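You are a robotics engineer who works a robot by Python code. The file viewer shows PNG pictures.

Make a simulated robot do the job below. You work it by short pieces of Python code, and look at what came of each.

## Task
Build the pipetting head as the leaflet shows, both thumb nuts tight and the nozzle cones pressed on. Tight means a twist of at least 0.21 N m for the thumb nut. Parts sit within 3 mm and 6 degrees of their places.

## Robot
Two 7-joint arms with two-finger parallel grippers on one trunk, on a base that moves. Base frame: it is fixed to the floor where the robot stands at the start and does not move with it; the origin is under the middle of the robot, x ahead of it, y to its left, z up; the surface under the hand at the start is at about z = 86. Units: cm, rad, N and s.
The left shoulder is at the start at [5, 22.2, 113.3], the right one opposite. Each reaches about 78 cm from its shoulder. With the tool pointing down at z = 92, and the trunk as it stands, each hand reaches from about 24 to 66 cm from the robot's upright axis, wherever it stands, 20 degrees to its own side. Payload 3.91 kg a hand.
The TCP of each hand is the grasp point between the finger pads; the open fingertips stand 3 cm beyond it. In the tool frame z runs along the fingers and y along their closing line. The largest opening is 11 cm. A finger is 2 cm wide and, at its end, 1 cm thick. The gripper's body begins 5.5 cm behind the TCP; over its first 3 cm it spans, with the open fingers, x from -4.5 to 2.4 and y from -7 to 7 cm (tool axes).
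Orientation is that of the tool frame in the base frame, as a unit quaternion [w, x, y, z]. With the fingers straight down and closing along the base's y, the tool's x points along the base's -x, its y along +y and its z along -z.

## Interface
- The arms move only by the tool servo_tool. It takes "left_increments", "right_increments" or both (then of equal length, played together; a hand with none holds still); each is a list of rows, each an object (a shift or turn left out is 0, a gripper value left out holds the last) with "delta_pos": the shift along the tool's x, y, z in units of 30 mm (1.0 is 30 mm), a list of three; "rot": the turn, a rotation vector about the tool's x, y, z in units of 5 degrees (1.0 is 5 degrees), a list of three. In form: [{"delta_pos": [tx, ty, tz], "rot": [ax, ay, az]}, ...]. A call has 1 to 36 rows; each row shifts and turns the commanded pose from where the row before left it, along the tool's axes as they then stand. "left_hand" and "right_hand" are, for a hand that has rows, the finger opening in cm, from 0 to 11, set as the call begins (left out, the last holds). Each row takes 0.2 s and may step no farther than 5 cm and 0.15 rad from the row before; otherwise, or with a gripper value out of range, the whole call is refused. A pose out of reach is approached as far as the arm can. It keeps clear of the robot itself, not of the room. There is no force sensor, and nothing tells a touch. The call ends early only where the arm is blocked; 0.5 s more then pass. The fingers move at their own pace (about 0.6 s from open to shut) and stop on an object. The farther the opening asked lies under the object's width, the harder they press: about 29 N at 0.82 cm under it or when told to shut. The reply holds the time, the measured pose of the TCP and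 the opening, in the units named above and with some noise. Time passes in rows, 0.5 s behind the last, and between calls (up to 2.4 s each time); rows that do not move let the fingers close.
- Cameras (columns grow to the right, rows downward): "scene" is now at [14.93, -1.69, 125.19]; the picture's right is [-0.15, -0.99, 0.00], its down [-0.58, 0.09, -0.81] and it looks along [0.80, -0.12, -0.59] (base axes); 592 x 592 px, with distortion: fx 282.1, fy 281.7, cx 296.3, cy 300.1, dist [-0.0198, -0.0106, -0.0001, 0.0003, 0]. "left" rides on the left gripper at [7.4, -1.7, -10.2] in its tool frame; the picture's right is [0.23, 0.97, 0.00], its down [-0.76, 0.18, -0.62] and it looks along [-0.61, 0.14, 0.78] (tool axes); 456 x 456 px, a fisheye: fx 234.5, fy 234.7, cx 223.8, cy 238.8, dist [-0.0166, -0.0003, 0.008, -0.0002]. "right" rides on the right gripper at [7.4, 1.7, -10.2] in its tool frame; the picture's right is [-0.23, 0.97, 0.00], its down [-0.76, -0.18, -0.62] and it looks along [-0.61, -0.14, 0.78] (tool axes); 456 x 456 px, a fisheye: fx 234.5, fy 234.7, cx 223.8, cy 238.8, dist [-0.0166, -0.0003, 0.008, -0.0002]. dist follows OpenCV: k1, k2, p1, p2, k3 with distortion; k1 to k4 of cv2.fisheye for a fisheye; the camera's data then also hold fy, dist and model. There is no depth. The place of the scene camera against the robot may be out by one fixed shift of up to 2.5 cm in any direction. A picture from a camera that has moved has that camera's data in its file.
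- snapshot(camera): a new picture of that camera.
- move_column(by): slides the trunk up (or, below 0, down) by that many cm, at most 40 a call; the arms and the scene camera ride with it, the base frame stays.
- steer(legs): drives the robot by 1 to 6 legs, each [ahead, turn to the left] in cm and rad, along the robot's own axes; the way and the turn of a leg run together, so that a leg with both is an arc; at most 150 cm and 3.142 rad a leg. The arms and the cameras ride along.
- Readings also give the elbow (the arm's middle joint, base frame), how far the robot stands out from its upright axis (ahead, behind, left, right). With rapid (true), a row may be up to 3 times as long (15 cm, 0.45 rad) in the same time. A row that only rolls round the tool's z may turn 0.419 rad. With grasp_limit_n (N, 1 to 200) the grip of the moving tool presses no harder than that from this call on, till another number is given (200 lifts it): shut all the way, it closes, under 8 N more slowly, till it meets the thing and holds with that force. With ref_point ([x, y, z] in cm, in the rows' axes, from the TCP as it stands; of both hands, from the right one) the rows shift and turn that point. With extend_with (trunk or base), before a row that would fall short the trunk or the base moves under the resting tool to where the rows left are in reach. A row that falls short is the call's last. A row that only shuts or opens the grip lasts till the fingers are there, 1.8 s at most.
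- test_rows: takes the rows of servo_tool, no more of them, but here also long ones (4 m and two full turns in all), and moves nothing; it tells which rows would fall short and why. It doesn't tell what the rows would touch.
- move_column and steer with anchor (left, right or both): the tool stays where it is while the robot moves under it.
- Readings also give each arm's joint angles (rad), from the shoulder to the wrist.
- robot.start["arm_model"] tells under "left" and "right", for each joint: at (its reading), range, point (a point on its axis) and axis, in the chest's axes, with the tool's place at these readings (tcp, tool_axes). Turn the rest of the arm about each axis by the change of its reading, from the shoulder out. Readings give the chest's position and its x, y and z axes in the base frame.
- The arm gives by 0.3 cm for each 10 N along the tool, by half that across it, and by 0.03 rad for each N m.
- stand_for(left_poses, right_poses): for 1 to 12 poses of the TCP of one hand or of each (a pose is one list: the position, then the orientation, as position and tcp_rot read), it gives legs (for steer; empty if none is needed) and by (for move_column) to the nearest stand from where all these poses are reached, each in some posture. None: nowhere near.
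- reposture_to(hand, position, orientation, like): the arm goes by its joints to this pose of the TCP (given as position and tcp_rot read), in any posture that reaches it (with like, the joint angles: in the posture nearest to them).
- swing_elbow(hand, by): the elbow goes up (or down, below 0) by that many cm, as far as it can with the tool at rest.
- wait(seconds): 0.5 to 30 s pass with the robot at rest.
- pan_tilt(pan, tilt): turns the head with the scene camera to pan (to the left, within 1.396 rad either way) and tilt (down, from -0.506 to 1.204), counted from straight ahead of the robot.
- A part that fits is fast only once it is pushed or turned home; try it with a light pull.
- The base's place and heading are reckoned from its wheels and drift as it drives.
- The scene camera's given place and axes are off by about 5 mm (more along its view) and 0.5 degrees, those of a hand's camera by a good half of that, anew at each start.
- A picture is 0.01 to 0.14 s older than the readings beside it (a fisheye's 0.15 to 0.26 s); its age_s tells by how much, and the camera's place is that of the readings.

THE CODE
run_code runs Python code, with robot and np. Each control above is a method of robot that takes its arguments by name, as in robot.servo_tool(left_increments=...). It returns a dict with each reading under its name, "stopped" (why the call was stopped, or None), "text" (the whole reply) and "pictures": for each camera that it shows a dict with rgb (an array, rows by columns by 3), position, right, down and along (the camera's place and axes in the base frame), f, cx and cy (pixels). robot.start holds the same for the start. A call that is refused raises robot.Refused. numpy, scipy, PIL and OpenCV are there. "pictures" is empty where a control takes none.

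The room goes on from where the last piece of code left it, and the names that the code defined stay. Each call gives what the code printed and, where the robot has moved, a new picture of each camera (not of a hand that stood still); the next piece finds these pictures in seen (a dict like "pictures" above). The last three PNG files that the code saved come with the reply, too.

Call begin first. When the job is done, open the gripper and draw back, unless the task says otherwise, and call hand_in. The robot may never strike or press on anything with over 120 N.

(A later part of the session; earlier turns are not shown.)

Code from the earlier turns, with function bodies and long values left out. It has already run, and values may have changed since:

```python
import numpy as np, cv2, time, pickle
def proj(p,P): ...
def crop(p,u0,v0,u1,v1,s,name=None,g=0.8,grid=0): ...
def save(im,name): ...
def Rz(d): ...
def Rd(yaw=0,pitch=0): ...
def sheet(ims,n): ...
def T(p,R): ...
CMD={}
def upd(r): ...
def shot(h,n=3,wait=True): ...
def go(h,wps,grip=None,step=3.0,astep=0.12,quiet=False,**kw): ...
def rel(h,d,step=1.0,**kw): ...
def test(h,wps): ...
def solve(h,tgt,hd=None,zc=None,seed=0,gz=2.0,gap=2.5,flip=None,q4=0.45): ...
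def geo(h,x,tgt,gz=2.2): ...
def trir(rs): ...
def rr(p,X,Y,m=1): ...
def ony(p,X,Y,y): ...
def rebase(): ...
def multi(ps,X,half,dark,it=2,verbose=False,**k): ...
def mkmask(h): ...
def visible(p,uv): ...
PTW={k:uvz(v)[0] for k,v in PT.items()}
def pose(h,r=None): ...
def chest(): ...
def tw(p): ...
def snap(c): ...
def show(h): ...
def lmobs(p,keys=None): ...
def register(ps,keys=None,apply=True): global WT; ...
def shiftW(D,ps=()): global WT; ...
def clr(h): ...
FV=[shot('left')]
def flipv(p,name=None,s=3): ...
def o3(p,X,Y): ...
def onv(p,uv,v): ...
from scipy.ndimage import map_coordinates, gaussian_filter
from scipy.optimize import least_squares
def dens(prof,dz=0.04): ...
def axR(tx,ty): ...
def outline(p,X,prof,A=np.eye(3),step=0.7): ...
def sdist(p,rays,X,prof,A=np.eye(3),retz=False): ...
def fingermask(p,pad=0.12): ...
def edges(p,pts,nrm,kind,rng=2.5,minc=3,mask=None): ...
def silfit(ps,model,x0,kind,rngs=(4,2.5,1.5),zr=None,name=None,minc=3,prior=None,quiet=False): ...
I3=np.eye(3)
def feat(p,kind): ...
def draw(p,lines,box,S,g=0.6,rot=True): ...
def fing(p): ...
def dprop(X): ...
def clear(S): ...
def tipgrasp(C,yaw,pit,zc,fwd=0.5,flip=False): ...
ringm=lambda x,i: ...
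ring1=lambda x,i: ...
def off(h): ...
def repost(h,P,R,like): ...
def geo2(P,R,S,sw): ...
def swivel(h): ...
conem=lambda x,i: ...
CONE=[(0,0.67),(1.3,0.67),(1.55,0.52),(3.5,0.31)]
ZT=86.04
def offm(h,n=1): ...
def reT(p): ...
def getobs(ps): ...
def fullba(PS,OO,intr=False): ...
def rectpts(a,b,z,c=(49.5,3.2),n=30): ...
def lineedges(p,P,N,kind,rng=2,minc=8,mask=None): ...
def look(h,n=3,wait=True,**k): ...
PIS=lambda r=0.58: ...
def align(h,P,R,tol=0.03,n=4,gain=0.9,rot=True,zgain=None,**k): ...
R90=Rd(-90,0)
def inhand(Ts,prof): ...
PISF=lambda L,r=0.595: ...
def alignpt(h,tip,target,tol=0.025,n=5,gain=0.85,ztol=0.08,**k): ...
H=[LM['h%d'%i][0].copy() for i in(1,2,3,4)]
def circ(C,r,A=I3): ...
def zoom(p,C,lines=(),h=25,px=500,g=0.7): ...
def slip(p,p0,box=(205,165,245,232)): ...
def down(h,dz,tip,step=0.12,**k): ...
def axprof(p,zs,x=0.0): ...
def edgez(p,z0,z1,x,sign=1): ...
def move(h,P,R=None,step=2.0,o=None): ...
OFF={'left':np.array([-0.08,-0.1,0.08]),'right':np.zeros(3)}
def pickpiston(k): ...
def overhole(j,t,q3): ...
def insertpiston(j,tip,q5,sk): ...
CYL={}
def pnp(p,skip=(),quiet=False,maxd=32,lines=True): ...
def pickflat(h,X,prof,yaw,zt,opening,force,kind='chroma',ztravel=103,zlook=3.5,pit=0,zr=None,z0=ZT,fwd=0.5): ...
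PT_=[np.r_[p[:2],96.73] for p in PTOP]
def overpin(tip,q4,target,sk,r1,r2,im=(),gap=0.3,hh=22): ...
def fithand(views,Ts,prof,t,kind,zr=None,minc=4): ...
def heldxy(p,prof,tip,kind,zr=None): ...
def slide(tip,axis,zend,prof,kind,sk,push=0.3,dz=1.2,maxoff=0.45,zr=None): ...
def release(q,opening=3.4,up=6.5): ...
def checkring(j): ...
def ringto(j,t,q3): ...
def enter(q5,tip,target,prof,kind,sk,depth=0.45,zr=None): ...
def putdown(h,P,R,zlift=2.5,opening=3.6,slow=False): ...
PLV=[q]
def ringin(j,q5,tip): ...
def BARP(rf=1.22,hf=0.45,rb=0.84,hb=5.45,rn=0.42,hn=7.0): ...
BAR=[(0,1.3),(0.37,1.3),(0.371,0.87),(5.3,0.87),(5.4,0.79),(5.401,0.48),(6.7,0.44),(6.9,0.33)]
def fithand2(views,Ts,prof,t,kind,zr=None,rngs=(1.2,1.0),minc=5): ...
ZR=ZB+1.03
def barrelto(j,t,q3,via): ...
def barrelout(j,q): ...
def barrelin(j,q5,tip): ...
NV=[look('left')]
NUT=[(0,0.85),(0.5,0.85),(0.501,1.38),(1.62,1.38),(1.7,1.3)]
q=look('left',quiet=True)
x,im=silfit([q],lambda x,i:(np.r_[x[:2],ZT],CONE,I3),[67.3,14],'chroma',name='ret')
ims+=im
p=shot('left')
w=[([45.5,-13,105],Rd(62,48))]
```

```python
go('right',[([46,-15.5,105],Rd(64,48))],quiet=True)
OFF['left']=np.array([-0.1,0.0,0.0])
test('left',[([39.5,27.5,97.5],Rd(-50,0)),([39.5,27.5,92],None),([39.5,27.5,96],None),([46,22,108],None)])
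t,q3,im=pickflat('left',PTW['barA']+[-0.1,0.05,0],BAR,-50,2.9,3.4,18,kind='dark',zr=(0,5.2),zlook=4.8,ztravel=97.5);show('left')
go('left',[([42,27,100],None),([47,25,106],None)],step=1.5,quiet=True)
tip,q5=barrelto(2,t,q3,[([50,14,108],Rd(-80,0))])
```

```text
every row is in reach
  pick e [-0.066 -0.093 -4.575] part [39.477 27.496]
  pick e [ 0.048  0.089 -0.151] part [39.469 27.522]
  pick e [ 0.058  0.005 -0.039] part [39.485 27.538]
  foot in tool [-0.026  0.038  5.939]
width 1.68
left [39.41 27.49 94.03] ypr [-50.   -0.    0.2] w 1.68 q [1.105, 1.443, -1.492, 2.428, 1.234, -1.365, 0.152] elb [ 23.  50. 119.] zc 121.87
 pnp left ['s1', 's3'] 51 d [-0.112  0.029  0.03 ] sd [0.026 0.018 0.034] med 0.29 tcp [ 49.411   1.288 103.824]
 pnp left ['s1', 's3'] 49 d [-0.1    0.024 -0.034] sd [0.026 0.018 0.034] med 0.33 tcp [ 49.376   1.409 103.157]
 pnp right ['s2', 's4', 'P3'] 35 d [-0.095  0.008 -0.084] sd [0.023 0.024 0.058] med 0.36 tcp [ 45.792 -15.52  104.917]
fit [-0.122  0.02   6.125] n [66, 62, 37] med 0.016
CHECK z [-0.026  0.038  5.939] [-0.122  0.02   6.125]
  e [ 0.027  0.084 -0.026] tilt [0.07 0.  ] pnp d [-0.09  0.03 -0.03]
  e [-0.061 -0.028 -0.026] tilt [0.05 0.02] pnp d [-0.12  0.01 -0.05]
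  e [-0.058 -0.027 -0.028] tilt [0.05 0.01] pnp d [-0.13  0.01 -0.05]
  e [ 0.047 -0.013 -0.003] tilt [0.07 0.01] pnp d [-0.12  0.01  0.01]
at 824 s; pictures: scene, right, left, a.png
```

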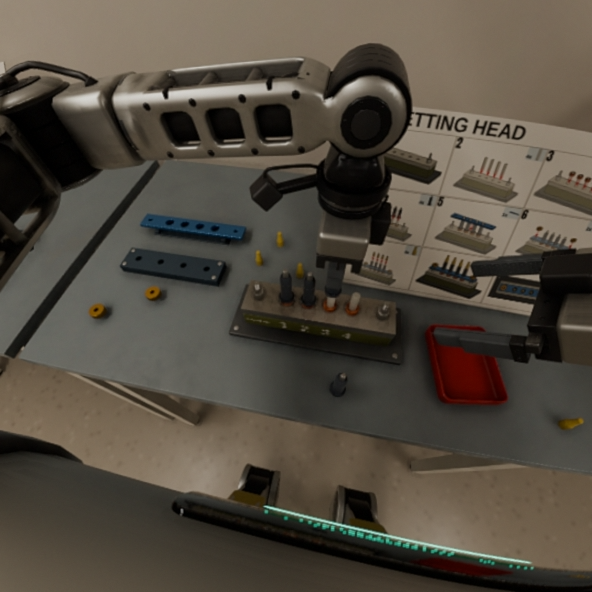

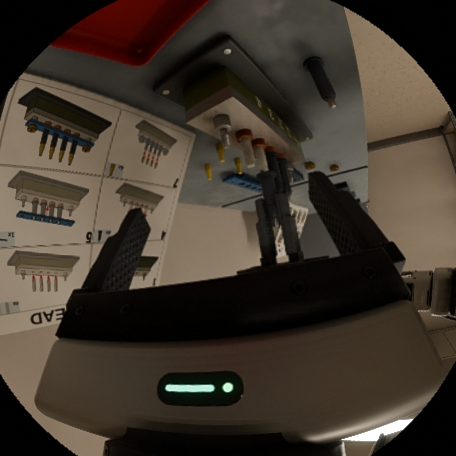

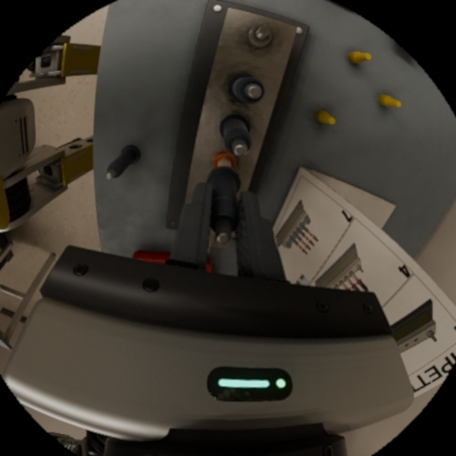

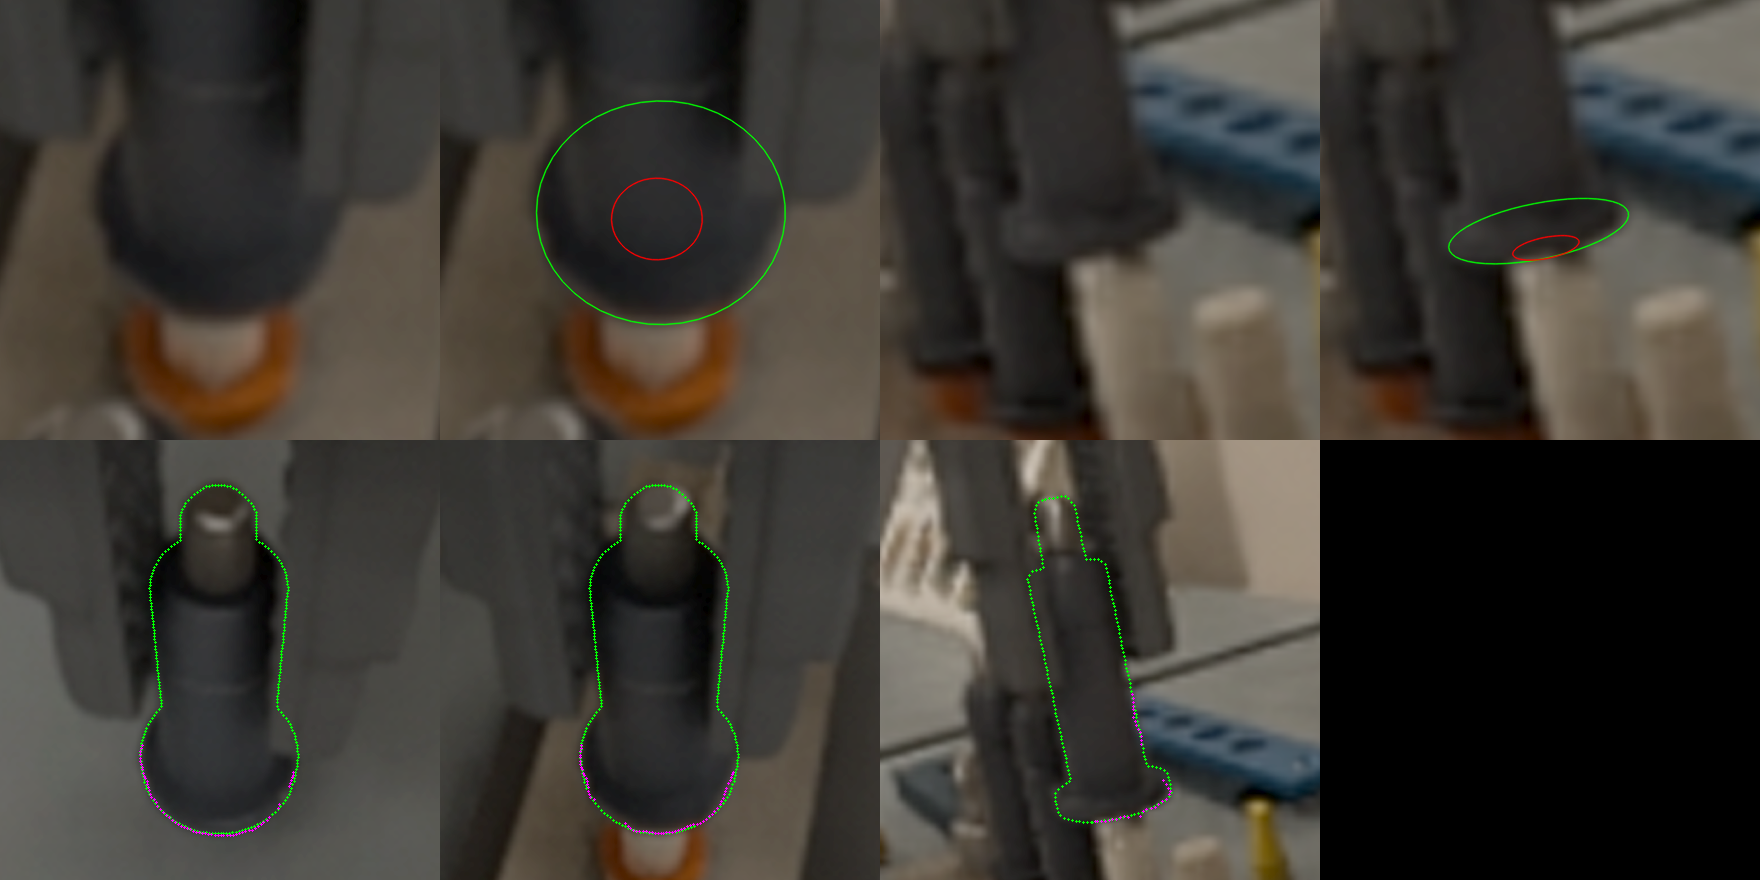

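```python
if barrelin(2,q5,tip):
    RV=([46,-15.5,105],Rd(64,48))
    go('right',[([48,-24,107],Rd(64,48))],quiet=True)
    go('left',[([39,-1,107],R90)],quiet=True)
    t,q3,im=pickflat('left',PTW['barC'],BAR,-90,2.9,3.4,18,kind='dark',zr=(0,5.2),zlook=4.8,ztravel=100);show('left')
    rel('left',[0,0,108-CMD['left'][0][2]],step=2.0,quiet=True)
    go('left',[([46,-1.5,108],R90)],quiet=True)
    go('right',[RV],quiet=True)
    tip,q5=barrelto(3,t+[0,0,0.1],q3,[])
```

```text
tip [49.372  1.326 96.26 ] tcp-cmd [-0.139 -0.073 -0.04 ] tilt [ 0.01 -0.01] w 1.68
  shift in hand [-0.014  0.002]
  tip [49.392  1.51  95.119] tcp-cmd [-0.192  0.063 -0.081] held [-0.26   0.046] w 1.68
  tip [49.391  1.375 94.039] tcp-cmd [-0.258 -0.01  -0.06 ] held [-0.156  0.019] w 1.68
  tip [49.473  1.385 93.481] tcp-cmd [-0.248  0.014  0.011] held [-0.335  0.044] w 1.68
  tip [49.529  1.46  93.142] tcp-cmd [-0.208  0.084  0.293] held [-0.034  0.099] w 1.68
width 3.39
fit [49.546  1.342 93.131 -0.003  0.027] n [129, 60] med 0.031
  pick e [ 0.207 -0.067 -4.747] part [38.232 -1.951]
  pick e [-0.081  0.147  0.067] part [38.239 -1.861]
  pick e [-0.069  0.063  0.073] part [38.271 -1.862]
  foot in tool [ 0.059 -0.077  5.827]
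width 1.67
left [38.51 -1.91 94.13] ypr [-90.4   0.    0. ] w 1.67 q [1.318, 0.222, -1.691, 2.107, 1.265, -1.55, 0.335] elb [ 47.  26. 114.] zc 121.96
 pnp left ['s2'] 45 d [-0.116 -0.057 -0.006] sd [0.039 0.019 0.034] med 0.20 tcp [ 49.391  -2.324 103.77 ]
 pnp left ['s2'] 46 d [-0.161  0.02  -0.038] sd [0.039 0.018 0.032] med 0.28 tcp [ 49.591  -2.129 103.209]
 pnp right ['s2', 's4', 'P3'] 38 d [-0.083 -0.105 -0.068] sd [0.023 0.024 0.058] med 0.42 tcp [ 45.979 -15.509 105.104]
fit [-0.054 -0.008  6.041] n [73, 62, 46] med 0.020
  e [-0.069 -0.015 -0.164] tilt [0.11 0.03] pnp d [-0.17 -0.01 -0.03]
  e [-0.066  0.047 -0.049] tilt [ 0.11 -0.  ] pnp d [-0.13 -0.06  0.03]
  e [-0.069  0.086  0.047] tilt [ 0.09 -0.  ] pnp d [-0.13 -0.07  0.02]
  e [ 0.045 -0.069 -0.044] tilt [0.06 0.03] pnp d [-0.11  0.01  0.  ]
  e [ 0.048 -0.003 -0.05 ] tilt [ 0.05 -0.  ] pnp d [-0.11 -0.05  0.02]
at 864 s; pictures: scene, left, b.png, a.png
```

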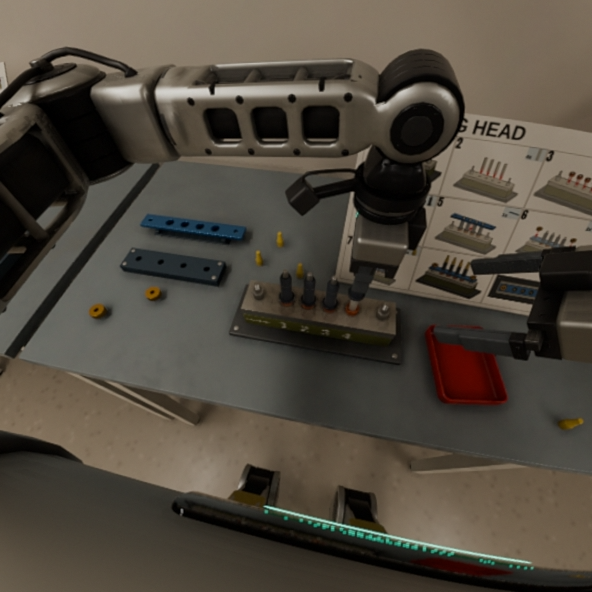

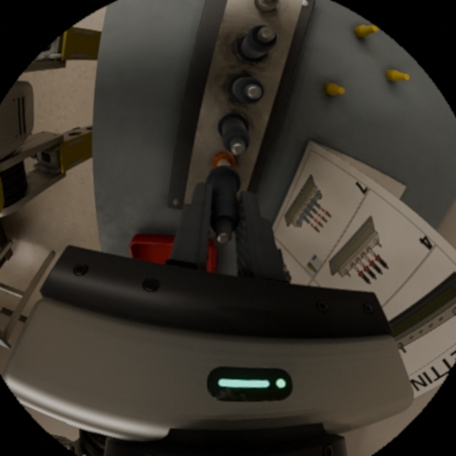

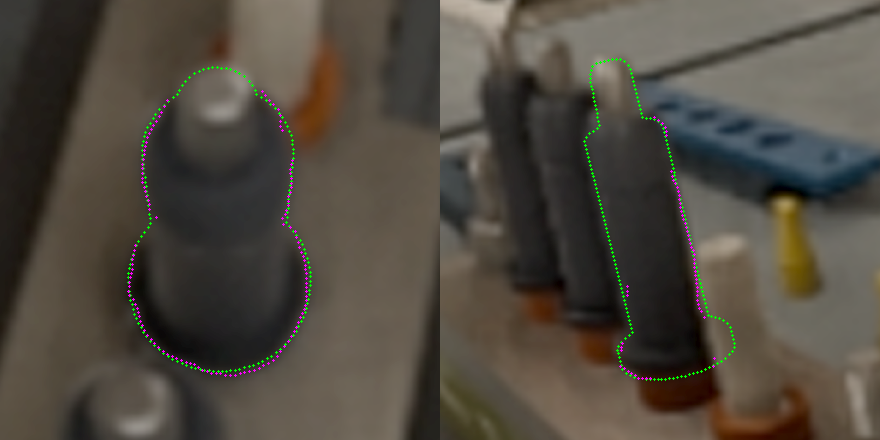

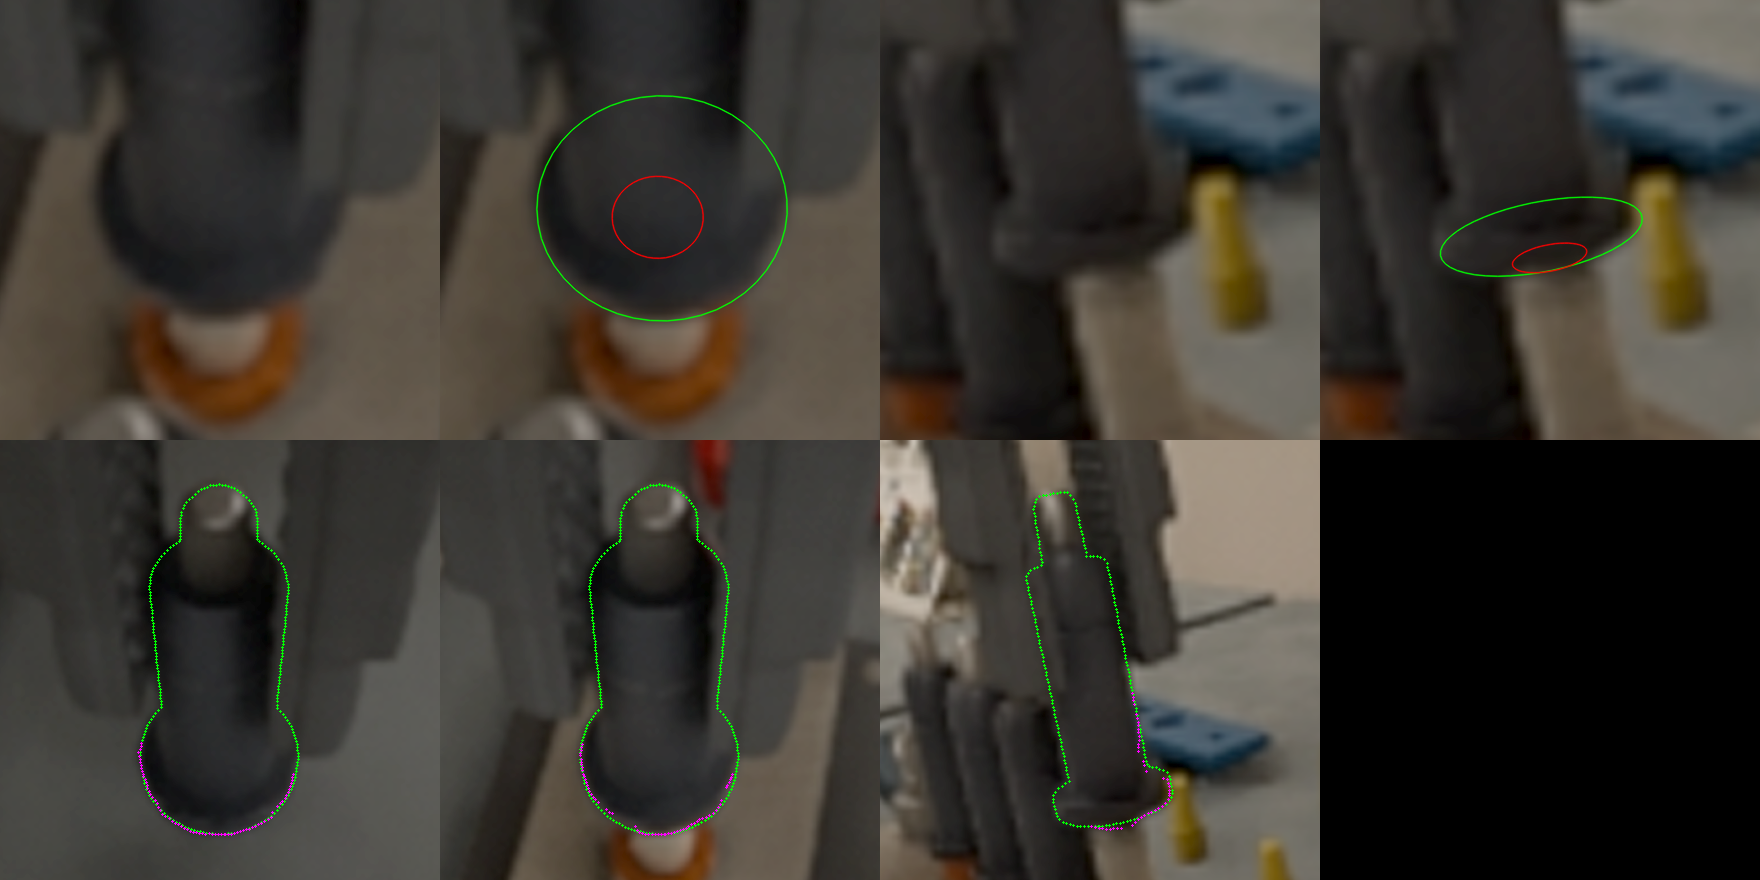

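```python
if barrelin(3,q5,tip):
    PV=[]
    for w in [([50,2,106],Rd(-45,0)),([51,3.2,106],Rd(0,0)),([50,5,106],Rd(35,0)),([49.5,8,106],Rd(-90,0))]:
        go('left',[w],quiet=True);PV.append(look('left'))
    pr=look('right',wait=False);ims=[];BT=[]
    for j in range(4):
        x,im=silfit(PV+[pr],lambda x,i:(x[:3],BAR,axR(x[3],x[4])),np.r_[H[j][:2],ZR,0,0],'dark',rngs=(2,1.2),name='ret',minc=5,zr=(0,5.4));ims+=im;BT.append(x);print('  top',x[:3]+axR(x[3],x[4])[:,2]*6.9)
    save(cv2.resize(sheet(ims,5),None,fx=0.7,fy=0.7),'a.png')
```

```text
tip [49.445 -2.051 96.292] tcp-cmd [-0.269  0.111  0.015] tilt [0.09 0.06] w 1.67
  shift in hand [-0.119  0.048]
NOT IN
at 866 s; pictures: scene, left
```

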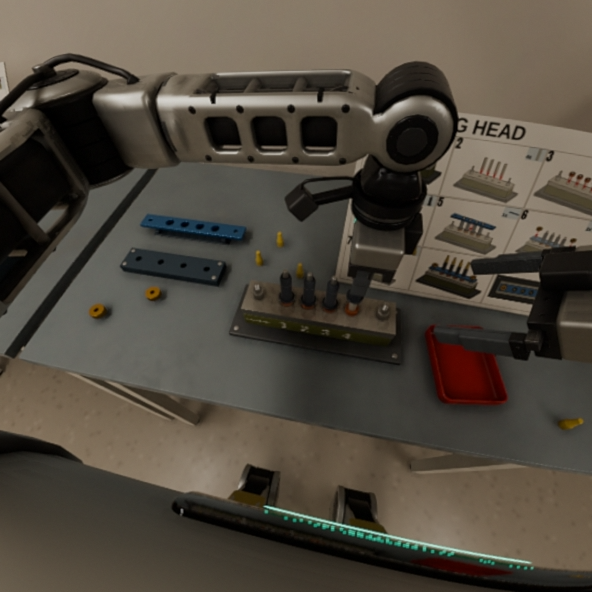

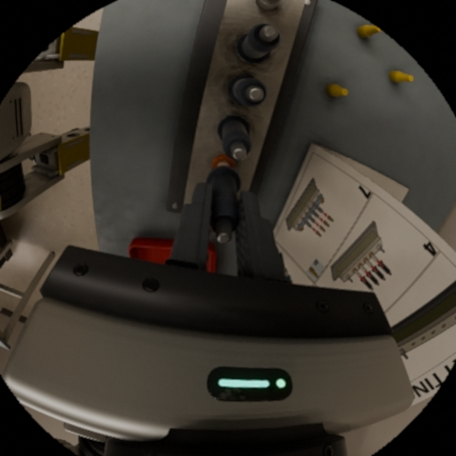

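```python
q=look('left');pr=look('right',wait=False,quiet=True)
B4=np.array([195,155,255,250])
save(np.hstack([draw(q5,[],B4,7),draw(q,[],B4,7),zoom(pr,PT_[3]+[0,0,0.5],h=35,px=665)]),'a.png')
a=q5['rgb'][205:248,212:236].astype(np.float32).mean(2);b=q['rgb'][205:248,212:236].astype(np.float32).mean(2)
print(cv2.findTransformECC(a,b,np.eye(2,3,dtype=np.float32),cv2.MOTION_TRANSLATION))
```

```text
pnp left [] 43 d [-0.097  0.    -0.031] sd [0.07  0.017 0.033] med 0.21 tcp [ 49.441  -2.004 102.318]
(0.994423101138026, array([[1.   , 0.   , 0.064],
       [0.   , 1.   , 0.077]], dtype=float32))
at 867 s; pictures: scene, a.png
```

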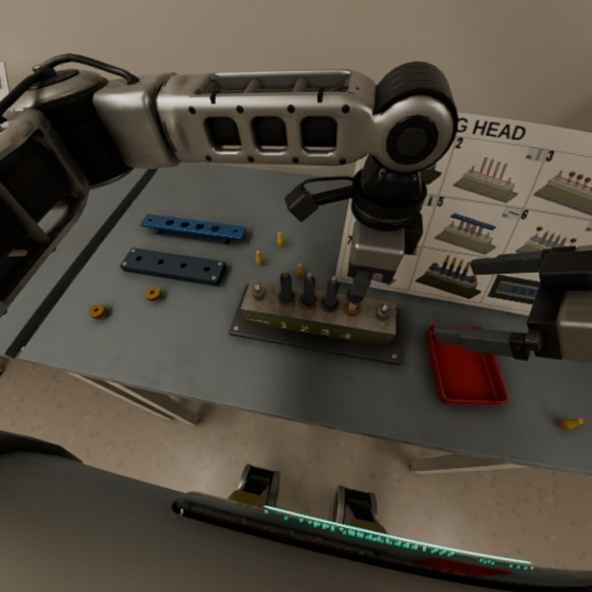

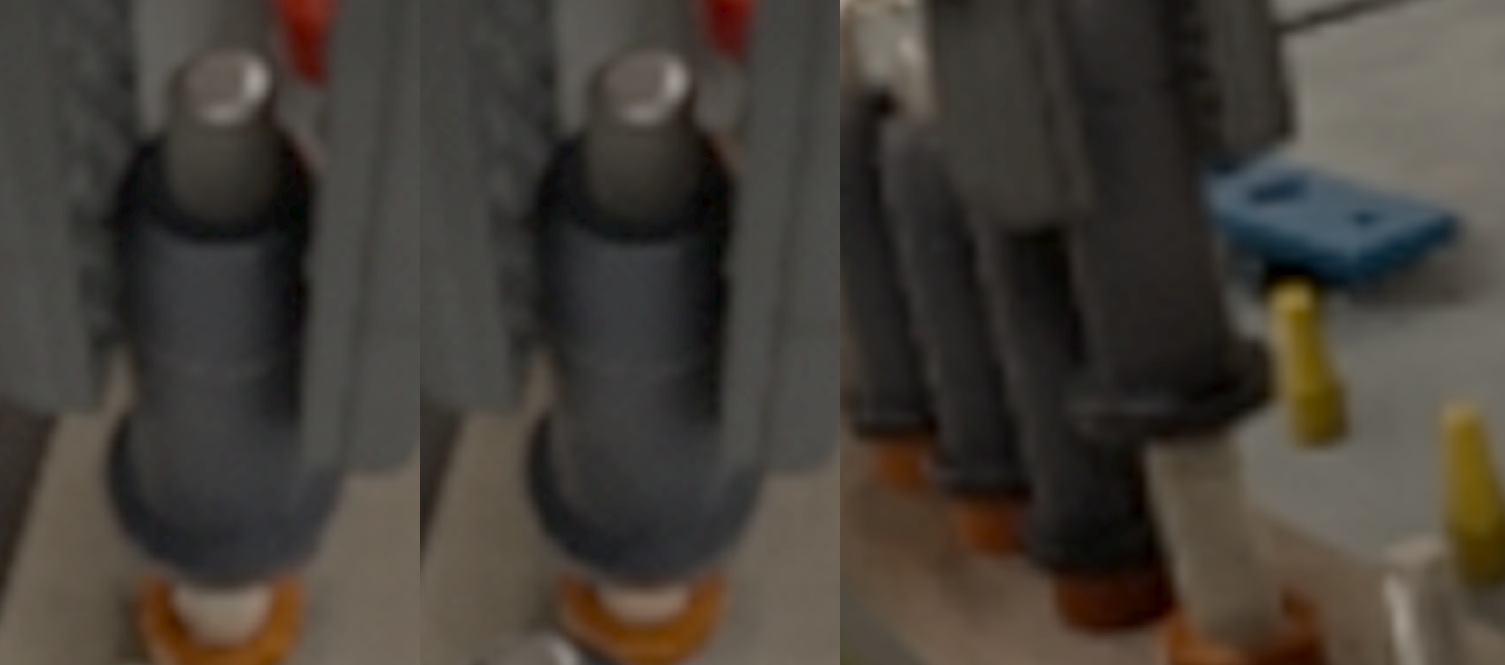

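```python
for j in range(3): CYL['B%d'%j]=(np.r_[H[j][:2],ZR],BAR,(0,0.5),'dark')
q=slide(tip,H[3],ZR,BAR,'dark',['P3'],push=0.3,dz=1.1,maxoff=0.65,zr=(0,0.6))
if (q['T']@np.r_[tip,1])[2]<ZR+0.2:
    barrelout(3,q);CYL.clear()
    PV=[]
    for w in [([50,2,106],Rd(-45,0)),([51,3.2,106],Rd(0,0)),([50,5,106],Rd(35,0)),([49.5,8,106],Rd(-90,0))]:
        go('left',[w],quiet=True);PV.append(look('left'))
    pr=look('right',wait=False);ims=[];BT=[]
    for j in range(4):
        x,im=silfit(PV+[pr],lambda x,i:(x[:3],BAR,axR(x[3],x[4])),np.r_[H[j][:2],ZR,0,0],'dark',rngs=(2,1.2),name='ret',minc=5,zr=(0,5.4));ims+=im;BT.append(x);print('  top',x[:3]+axR(x[3],x[4])[:,2]*6.9)
    save(cv2.resize(sheet(ims,5),None,fx=0.7,fy=0.7),'a.png')
```

```text
tip [49.506 -2.332 95.251] tcp-cmd [-0.251 -0.069  0.074] held [-0.211  0.044] w 1.67
  tip [49.5   -2.235 94.141] tcp-cmd [-0.255 -0.05   0.064] held [-0.138  0.004] w 1.67
  tip [49.5   -2.245 93.354] tcp-cmd [-0.26  -0.06   0.008] held [ 0.003 -0.023] w 1.67
  tip [49.453 -2.278 93.117] tcp-cmd [-0.314 -0.09   0.265] held [0.006 0.067] w 1.67
width 3.36
fit [49.5   -2.374 93.204 -0.008  0.029] n [138, 103] med 0.026
 pnp left ['s1'] 54 d [-0.092  0.026  0.049] sd [0.025 0.028 0.044] med 0.36 tcp [ 49.811   1.959 105.794]
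 pnp left ['s2'] 59 d [-0.09  -0.062 -0.04 ] sd [0.021 0.032 0.042] med 0.26 tcp [ 50.782   3.008 105.873]
 pnp left ['s2'] 56 d [-0.06  -0.005 -0.097] sd [0.023 0.028 0.04 ] med 0.25 tcp [ 49.784   4.974 105.844]
 pnp left ['s1', 's3', 'r1', 'r3'] 48 d [-0.093  0.012 -0.116] sd [0.024 0.021 0.038] med 0.33 tcp [ 49.264   8.044 105.933]
 pnp right ['s2', 's4'] 36 d [-0.058 -0.056 -0.148] sd [0.023 0.025 0.068] med 0.36 tcp [ 46.004 -15.474 105.04 ]
fit [49.519  8.696 93.27  -0.021 -0.026] n [98, 103, 60, 105, 67] med 0.035
  top [ 49.374   8.519 100.166]
fit [49.601  4.959 93.111 -0.013  0.007] n [74, 93, 87, 91, 30] med 0.033
  top [ 49.508   5.007 100.01 ]
fit [49.607  1.45  93.067 -0.017  0.002] n [88, 92, 104, 79, 32] med 0.028
  top [49.493  1.467 99.966]
fit [49.547 -2.319 93.084 -0.02   0.01 ] n [59, 109, 94, 63, 95] med 0.029
  top [49.411 -2.249 99.982]
at 891 s; pictures: scene, left, b.png, a.png
```

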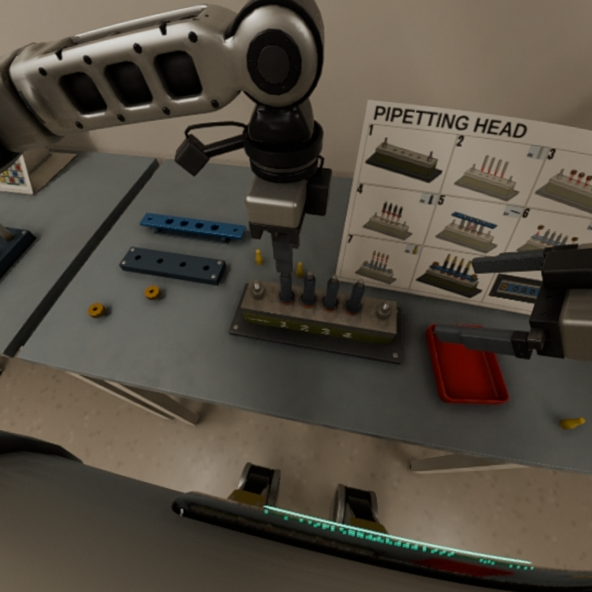

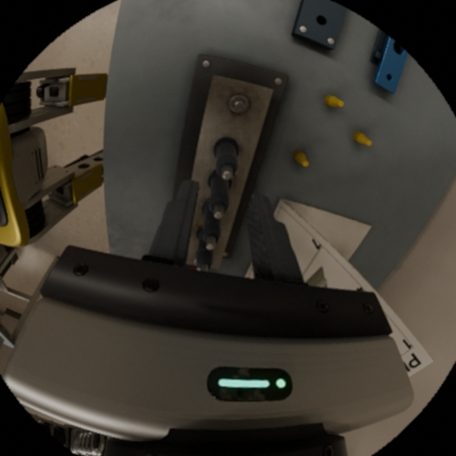

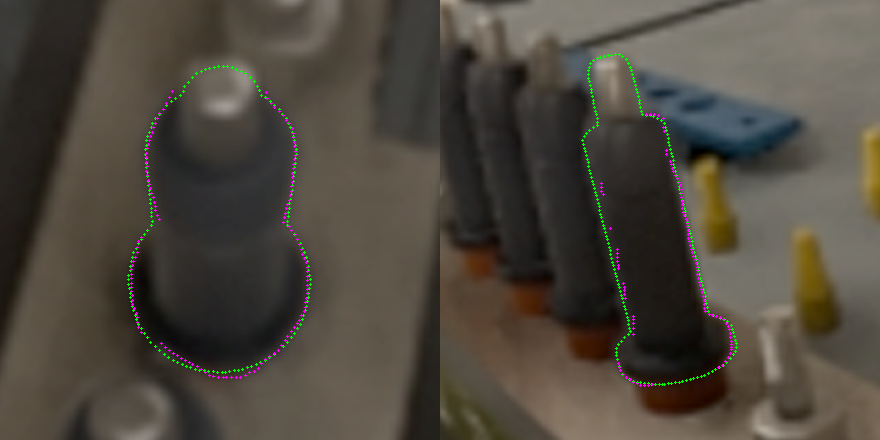

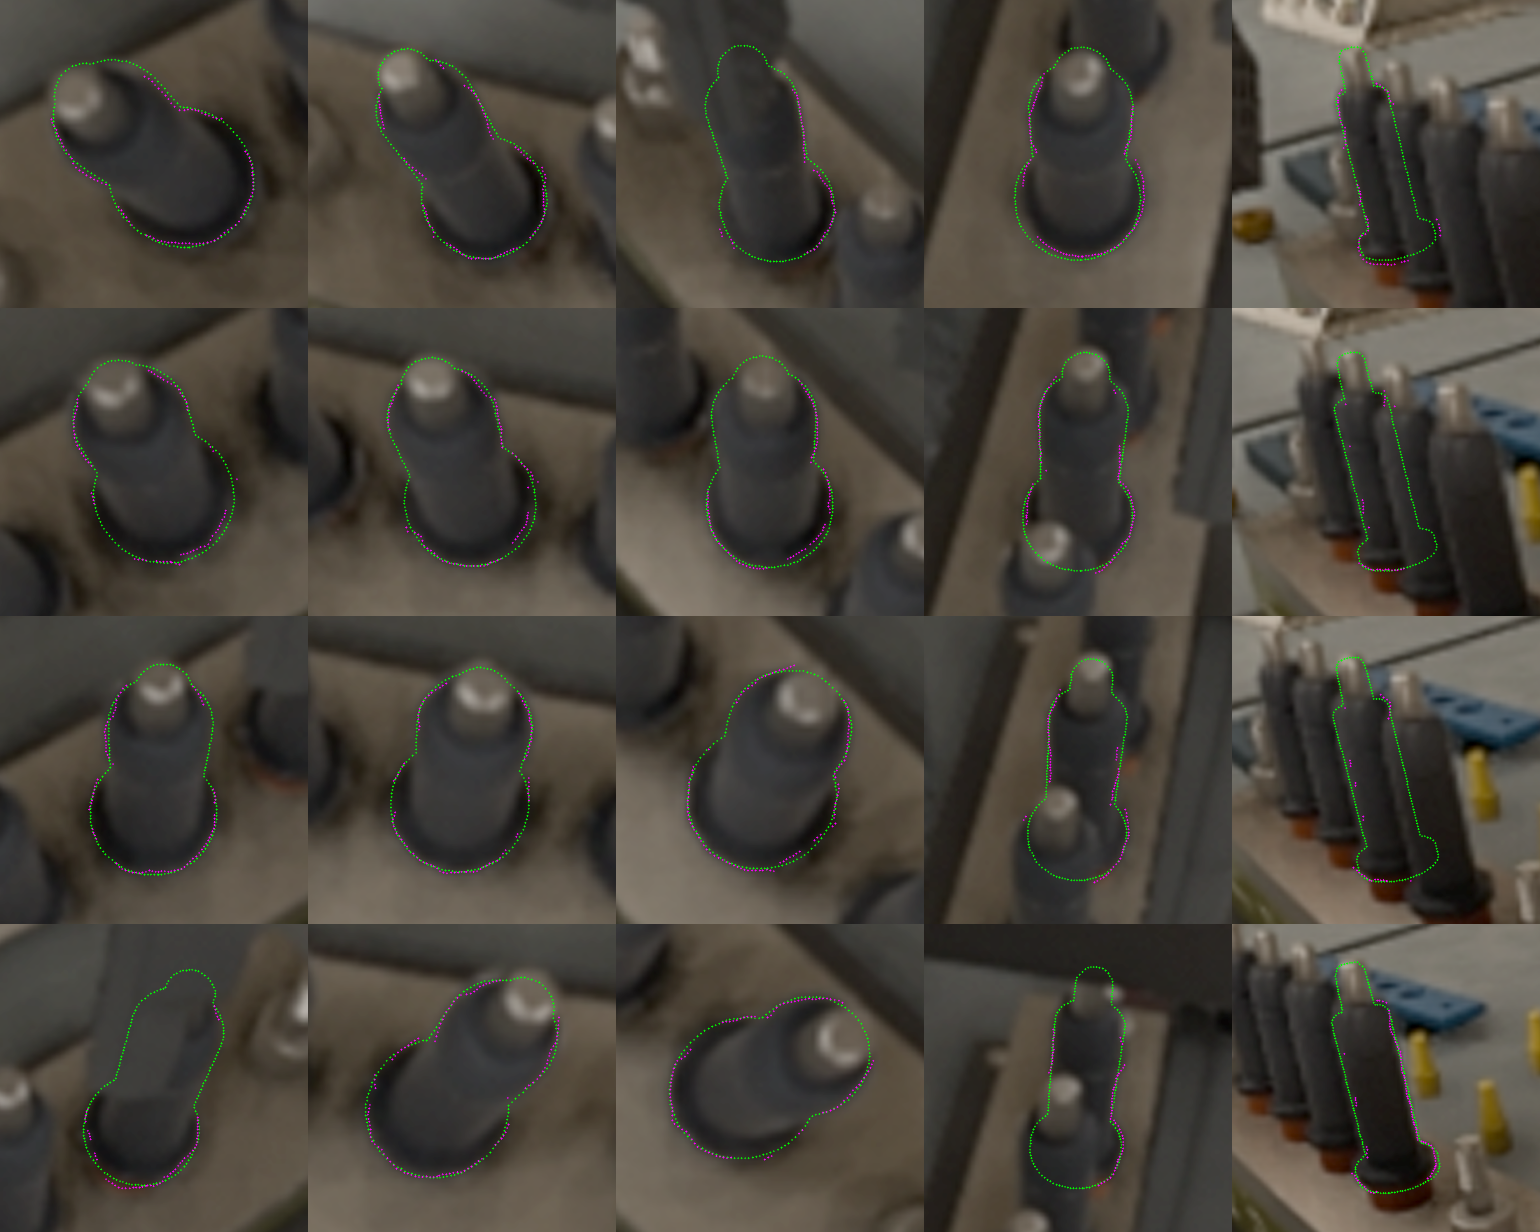

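```python
PLV=[]
for w in [[([58,24,106],Rd(-30,0)),([68,34,100],Rd(0,5))],[([67.5,36,100],Rd(-45,0))],[([67.5,32,99],Rd(-90,0))],[([66,40,94.5],Rd(-80,35))],[([64,36,97],Rd(-30,35)),([64,34,94],Rd(0,38))]]:
    test('left',w);go('left',w,quiet=True,grip=7);PLV.append(look('left'))
show('left')
flipv(PLV[3],'a.png');flipv(PLV[4],'b.png');flipv(PLV[2],'c.png');
```

```text
every row is in reach
 pnp left ['r2', 'r3'] 0 d [-0.01   0.019 -0.003] sd [0.022 0.028 0.029] med 0.47 tcp [67.752 33.868 99.707]
every row is in reach
 pnp left ['r1', 'r3'] 0 d [ 0.04   0.043 -0.04 ] sd [0.037 0.043 0.063] med 0.38 tcp [67.339 36.044 99.858]
every row is in reach
 pnp left ['r1'] 0 d [-0.016  0.089 -0.069] sd [0.046 0.039 0.061] med 0.20 tcp [67.429 32.027 98.872]
every row is in reach
 pnp left ['r1'] 10 d [ 0.052 -0.058  0.029] sd [0.043 0.038 0.059] med 0.46 tcp [65.809 39.834 94.57 ]
every row is in reach
 pnp left ['r3'] 0 d [ 0.006  0.015 -0.012] sd [0.017 0.044 0.064] med 0.02 tcp [63.894 33.986 94.054]
left [63.91 33.9  94.13] ypr [ -0.1 -38.3  -0.1] w 6.96 q [1.059, 1.234, -1.382, 1.838, 0.82, -0.827, 0.873] elb [ 28.  49. 116.] zc 121.65
at 905 s; pictures: scene, left, a.png, b.png, c.png
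```

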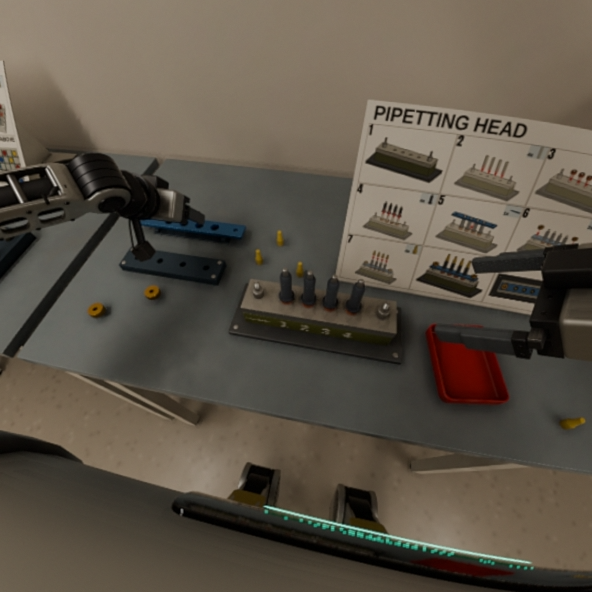

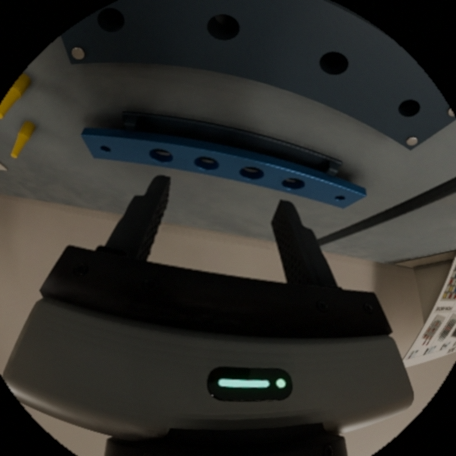

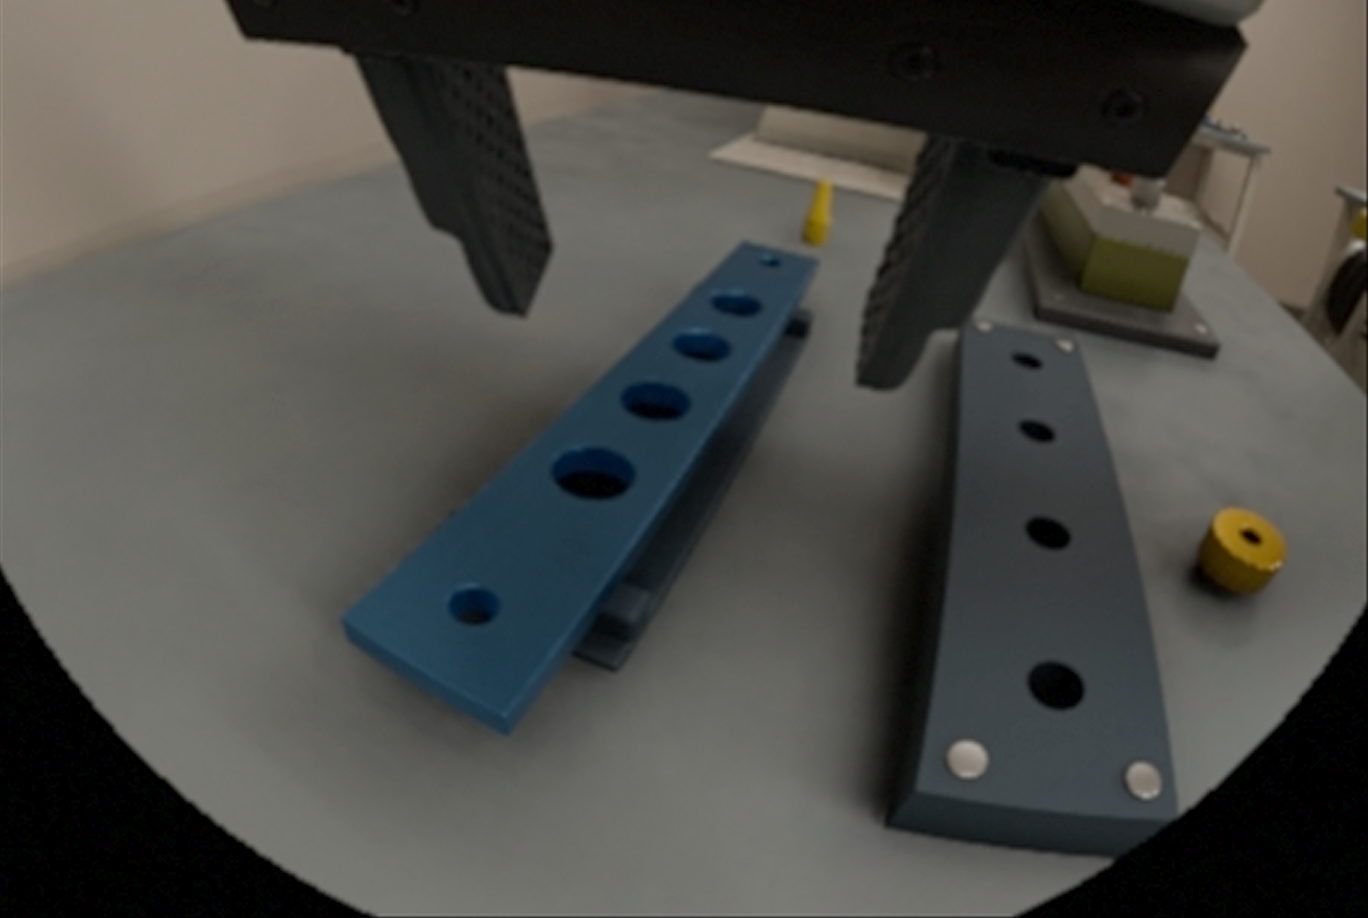

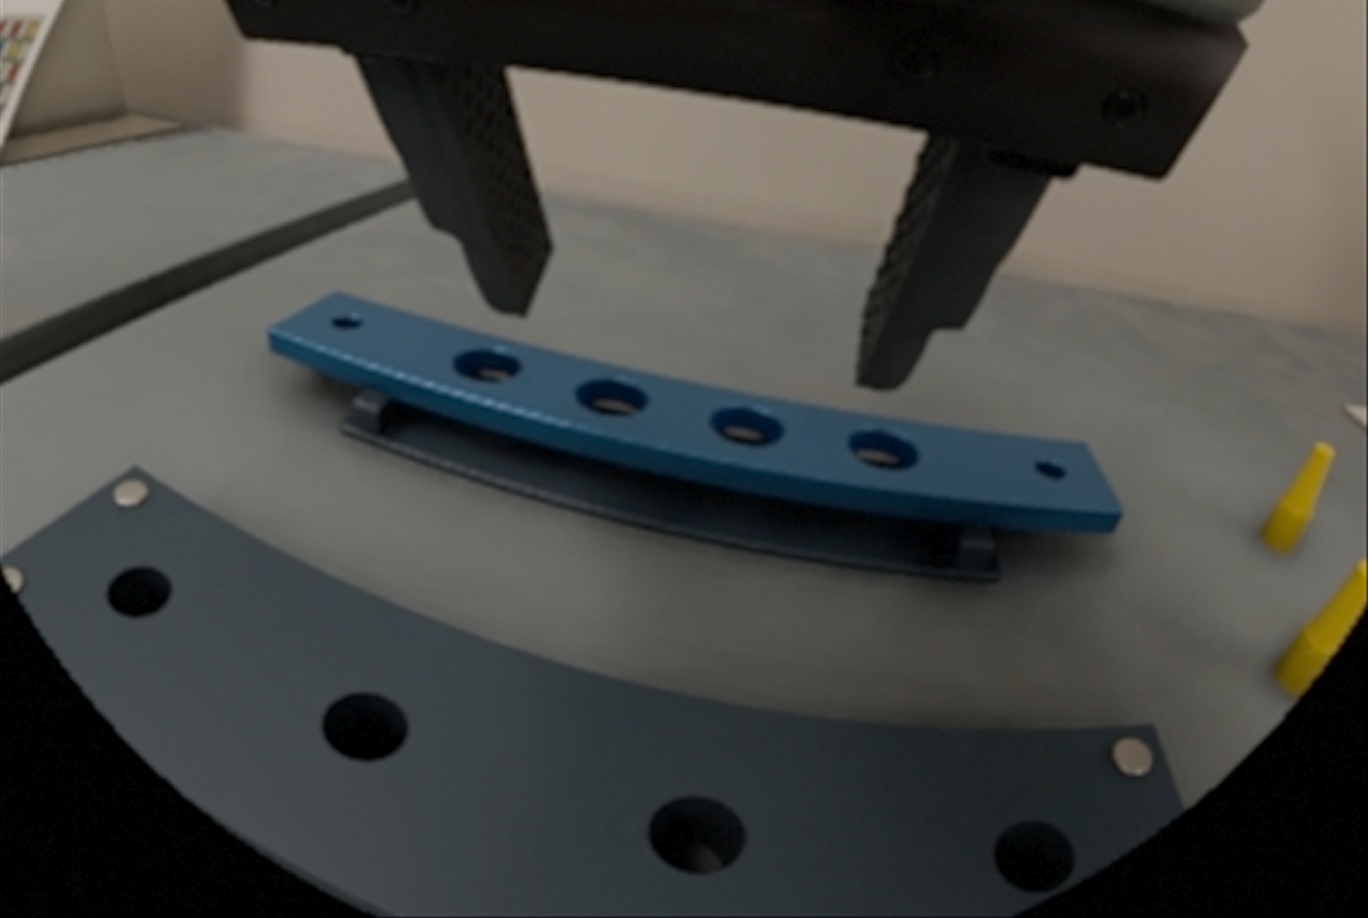

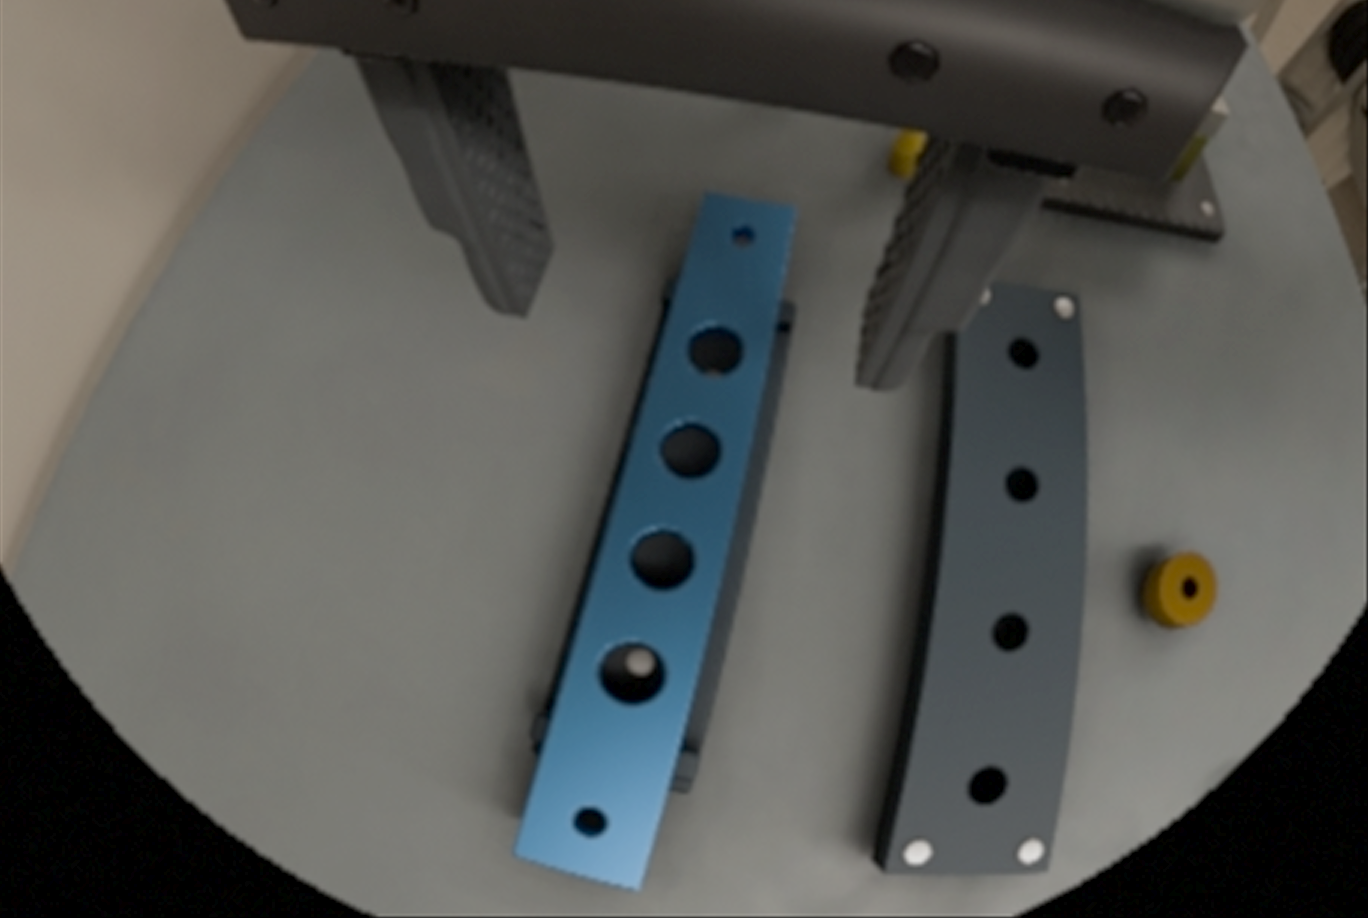

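```python
lib10=r'''
def platepts(d):
    "d: half width, half length, thickness, hole r, pitch, small r, small offset. Origin: middle of the top face; long axis y. Returns points, outward normals (of the material), kinds"
    a,b,th,r,pt,rs,so=d;P=[];N=[];K=[]
    for c,rr,n in[(k*pt,r,28) for k in(1.5,.5,-.5,-1.5)]+[(so,rs,14),(-so,rs,14)]:
        t=np.linspace(0,2*np.pi,n,endpoint=False);u=np.c_[np.cos(t),np.sin(t),0*t];P+=list(u*rr+[0,c,0]);N+=list(-u);K+=[0]*n
    for z,k in((0,1),(-th,2)):
        for sg in(-1,1):
            for t in np.linspace(-.96,.96,44):P.append([sg*a,t*b,z]);N.append([sg,0,0]);K.append(k)
            for t in np.linspace(-.8,.8,10):P.append([t*a,sg*b,z]);N.append([0,sg,0]);K.append(k)
    return np.array(P,float),np.array(N,float),np.array(K)
def platefit(ps,model,x0,rngs=(3,2,1.3),name=None,masks=None,quiet=False,holes=True):
    "model(x,i)->(4x4 pose, dims)"
    x=np.array(x0,float);ms=masks or [cv2.dilate(fingermask(p),np.ones((3,3),np.uint8)) for p in ps]
    for rg in rngs:
        Es=[]
        for i,p in enumerate(ps):
            M,d=model(x,i);P,N,K=platepts(d);Pw=P@M[:3,:3].T+M[:3,3];Nw=N@M[:3,:3].T
            facing=((p['position']-Pw)*Nw).sum(1)
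            use=((K==0)&holes)|((K==1)&(facing<0))|((K==2)&(facing>0))
            Tn=np.cross(M[:3,2],Nw);uv=proj(p,Pw);t=proj(p,Pw+0.05*Tn)-uv;n=np.c_[-t[:,1],t[:,0]];n/=np.linalg.norm(n,axis=1)[:,None];n*=np.sign(((proj(p,Pw+0.05*Nw)-uv)*n).sum(1))[:,None]
            s=np.arange(-rg-0.5,rg+0.51,0.125);Q=uv[:,None]+s[None,:,None]*n[:,None];im=p['rgb'].astype(float)
            G=[-np.gradient(map_coordinates(gaussian_filter(f,0.5),[Q[...,1],Q[...,0]],order=3,mode='nearest'),0.125,axis=1) for f in(im[...,1:].mean(2),100*(im[...,2]-im[...,0])/(im[...,2]+im[...,0]+60))]
            g=np.where((K==0)[:,None],np.abs(G[0]),G[1])
            j=g.argmax(1);ii=np.arange(len(j));ok=use&(j>2)&(j<len(s)-3)&(g[ii,j]>4)&(uv.min(1)>4)&(uv.max(1)<451)
            wg=np.clip(g-0.75*g[ii,j][:,None],0,None)*(np.abs(s[None]-s[j][:,None])<1.5);E=uv+((wg*s).sum(1)/(wg.sum(1)+1e-9))[:,None]*n
            ok&=ms[i][np.clip(np.round(E[:,1]).astype(int),0,455),np.clip(np.round(E[:,0]).astype(int),0,455)]==0
            Es.append((ok,E[ok],n[ok],use))
        def res(x):
            o=[]
            for i,(p,(ok,E,n,_)) in enumerate(zip(ps,Es)):
                M,d=model(x,i);P=platepts(d)[0][ok];o.append(((proj(p,P@M[:3,:3].T+M[:3,3])-E)*n).sum(1))
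            return np.concatenate(o)
        s=least_squares(res,x,loss='cauchy',f_scale=0.4,x_scale=0.1);x=s.x
    if not quiet:print('plate',x,'n',[len(e[1]) for e in Es],'med px %.2f'%np.median(abs(s.fun)))
    if name:
        ims=[]
        for i,(p,(ok,E,n,use)) in enumerate(zip(ps,Es)):
            M,d=model(x,i);pts=proj(p,platepts(d)[0][use]@M[:3,:3].T+M[:3,3]);pts=pts[(pts.min(1)>0)&(pts[:,0]<456)&(pts[:,1]<290)]
            c=(pts.max(0)+pts.min(0))/2;h=np.ptp(pts,axis=0).max()/2+8;S=450/h
            im=crop(p,c[0]-h,c[1]-h,c[0]+h+0.01,c[1]+h+0.01,S,g=0.7)[:900,:900].copy()
            for q in pts:cv2.circle(im,tuple(np.round((q-c+h)*S).astype(int).tolist()),1,(0,255,0),-1)
            for q in E:cv2.circle(im,tuple(np.round((q-c+h)*S).astype(int).tolist()),1,(255,0,255),-1)
            ims.append(im[::-1,::-1])
        save(sheet(ims[:4],2),name)
    return x
'''
open('lib10.py','w').write(lib10); exec(lib10)
x=platefit(PLV,lambda x,i:(T(x[:3],Rz(x[3])),x[4:]),[67.45,34.25,88.15,0,1.85,12.1,0.75,0.95,3.61,0.43,10.17],rngs=(4,3,2,1.3),name='a.png')
PD=x[4:].copy();PP=x[:4].copy()
for p in PLV: platefit([p],lambda x,i:(T(x[:3],Rz(x[3])),PD),PP)
```

```text
plate [67.475 34.299 88.161 -0.055  1.819 12.007  0.734  0.941  3.608  0.445 10.23 ] n [248, 178, 238, 219, 248] med px 0.33
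plate [67.467 34.264 88.079  0.161] n [247] med px 0.12
plate [67.498 34.295 88.137  0.043] n [178] med px 0.14
plate [67.45  34.368 88.175  0.004] n [225] med px 0.18
plate [67.535 34.302 88.158 -0.097] n [231] med px 0.32
plate [67.471 34.27  88.169  0.064] n [248] med px 0.27
at 905 s; pictures: a.png
```

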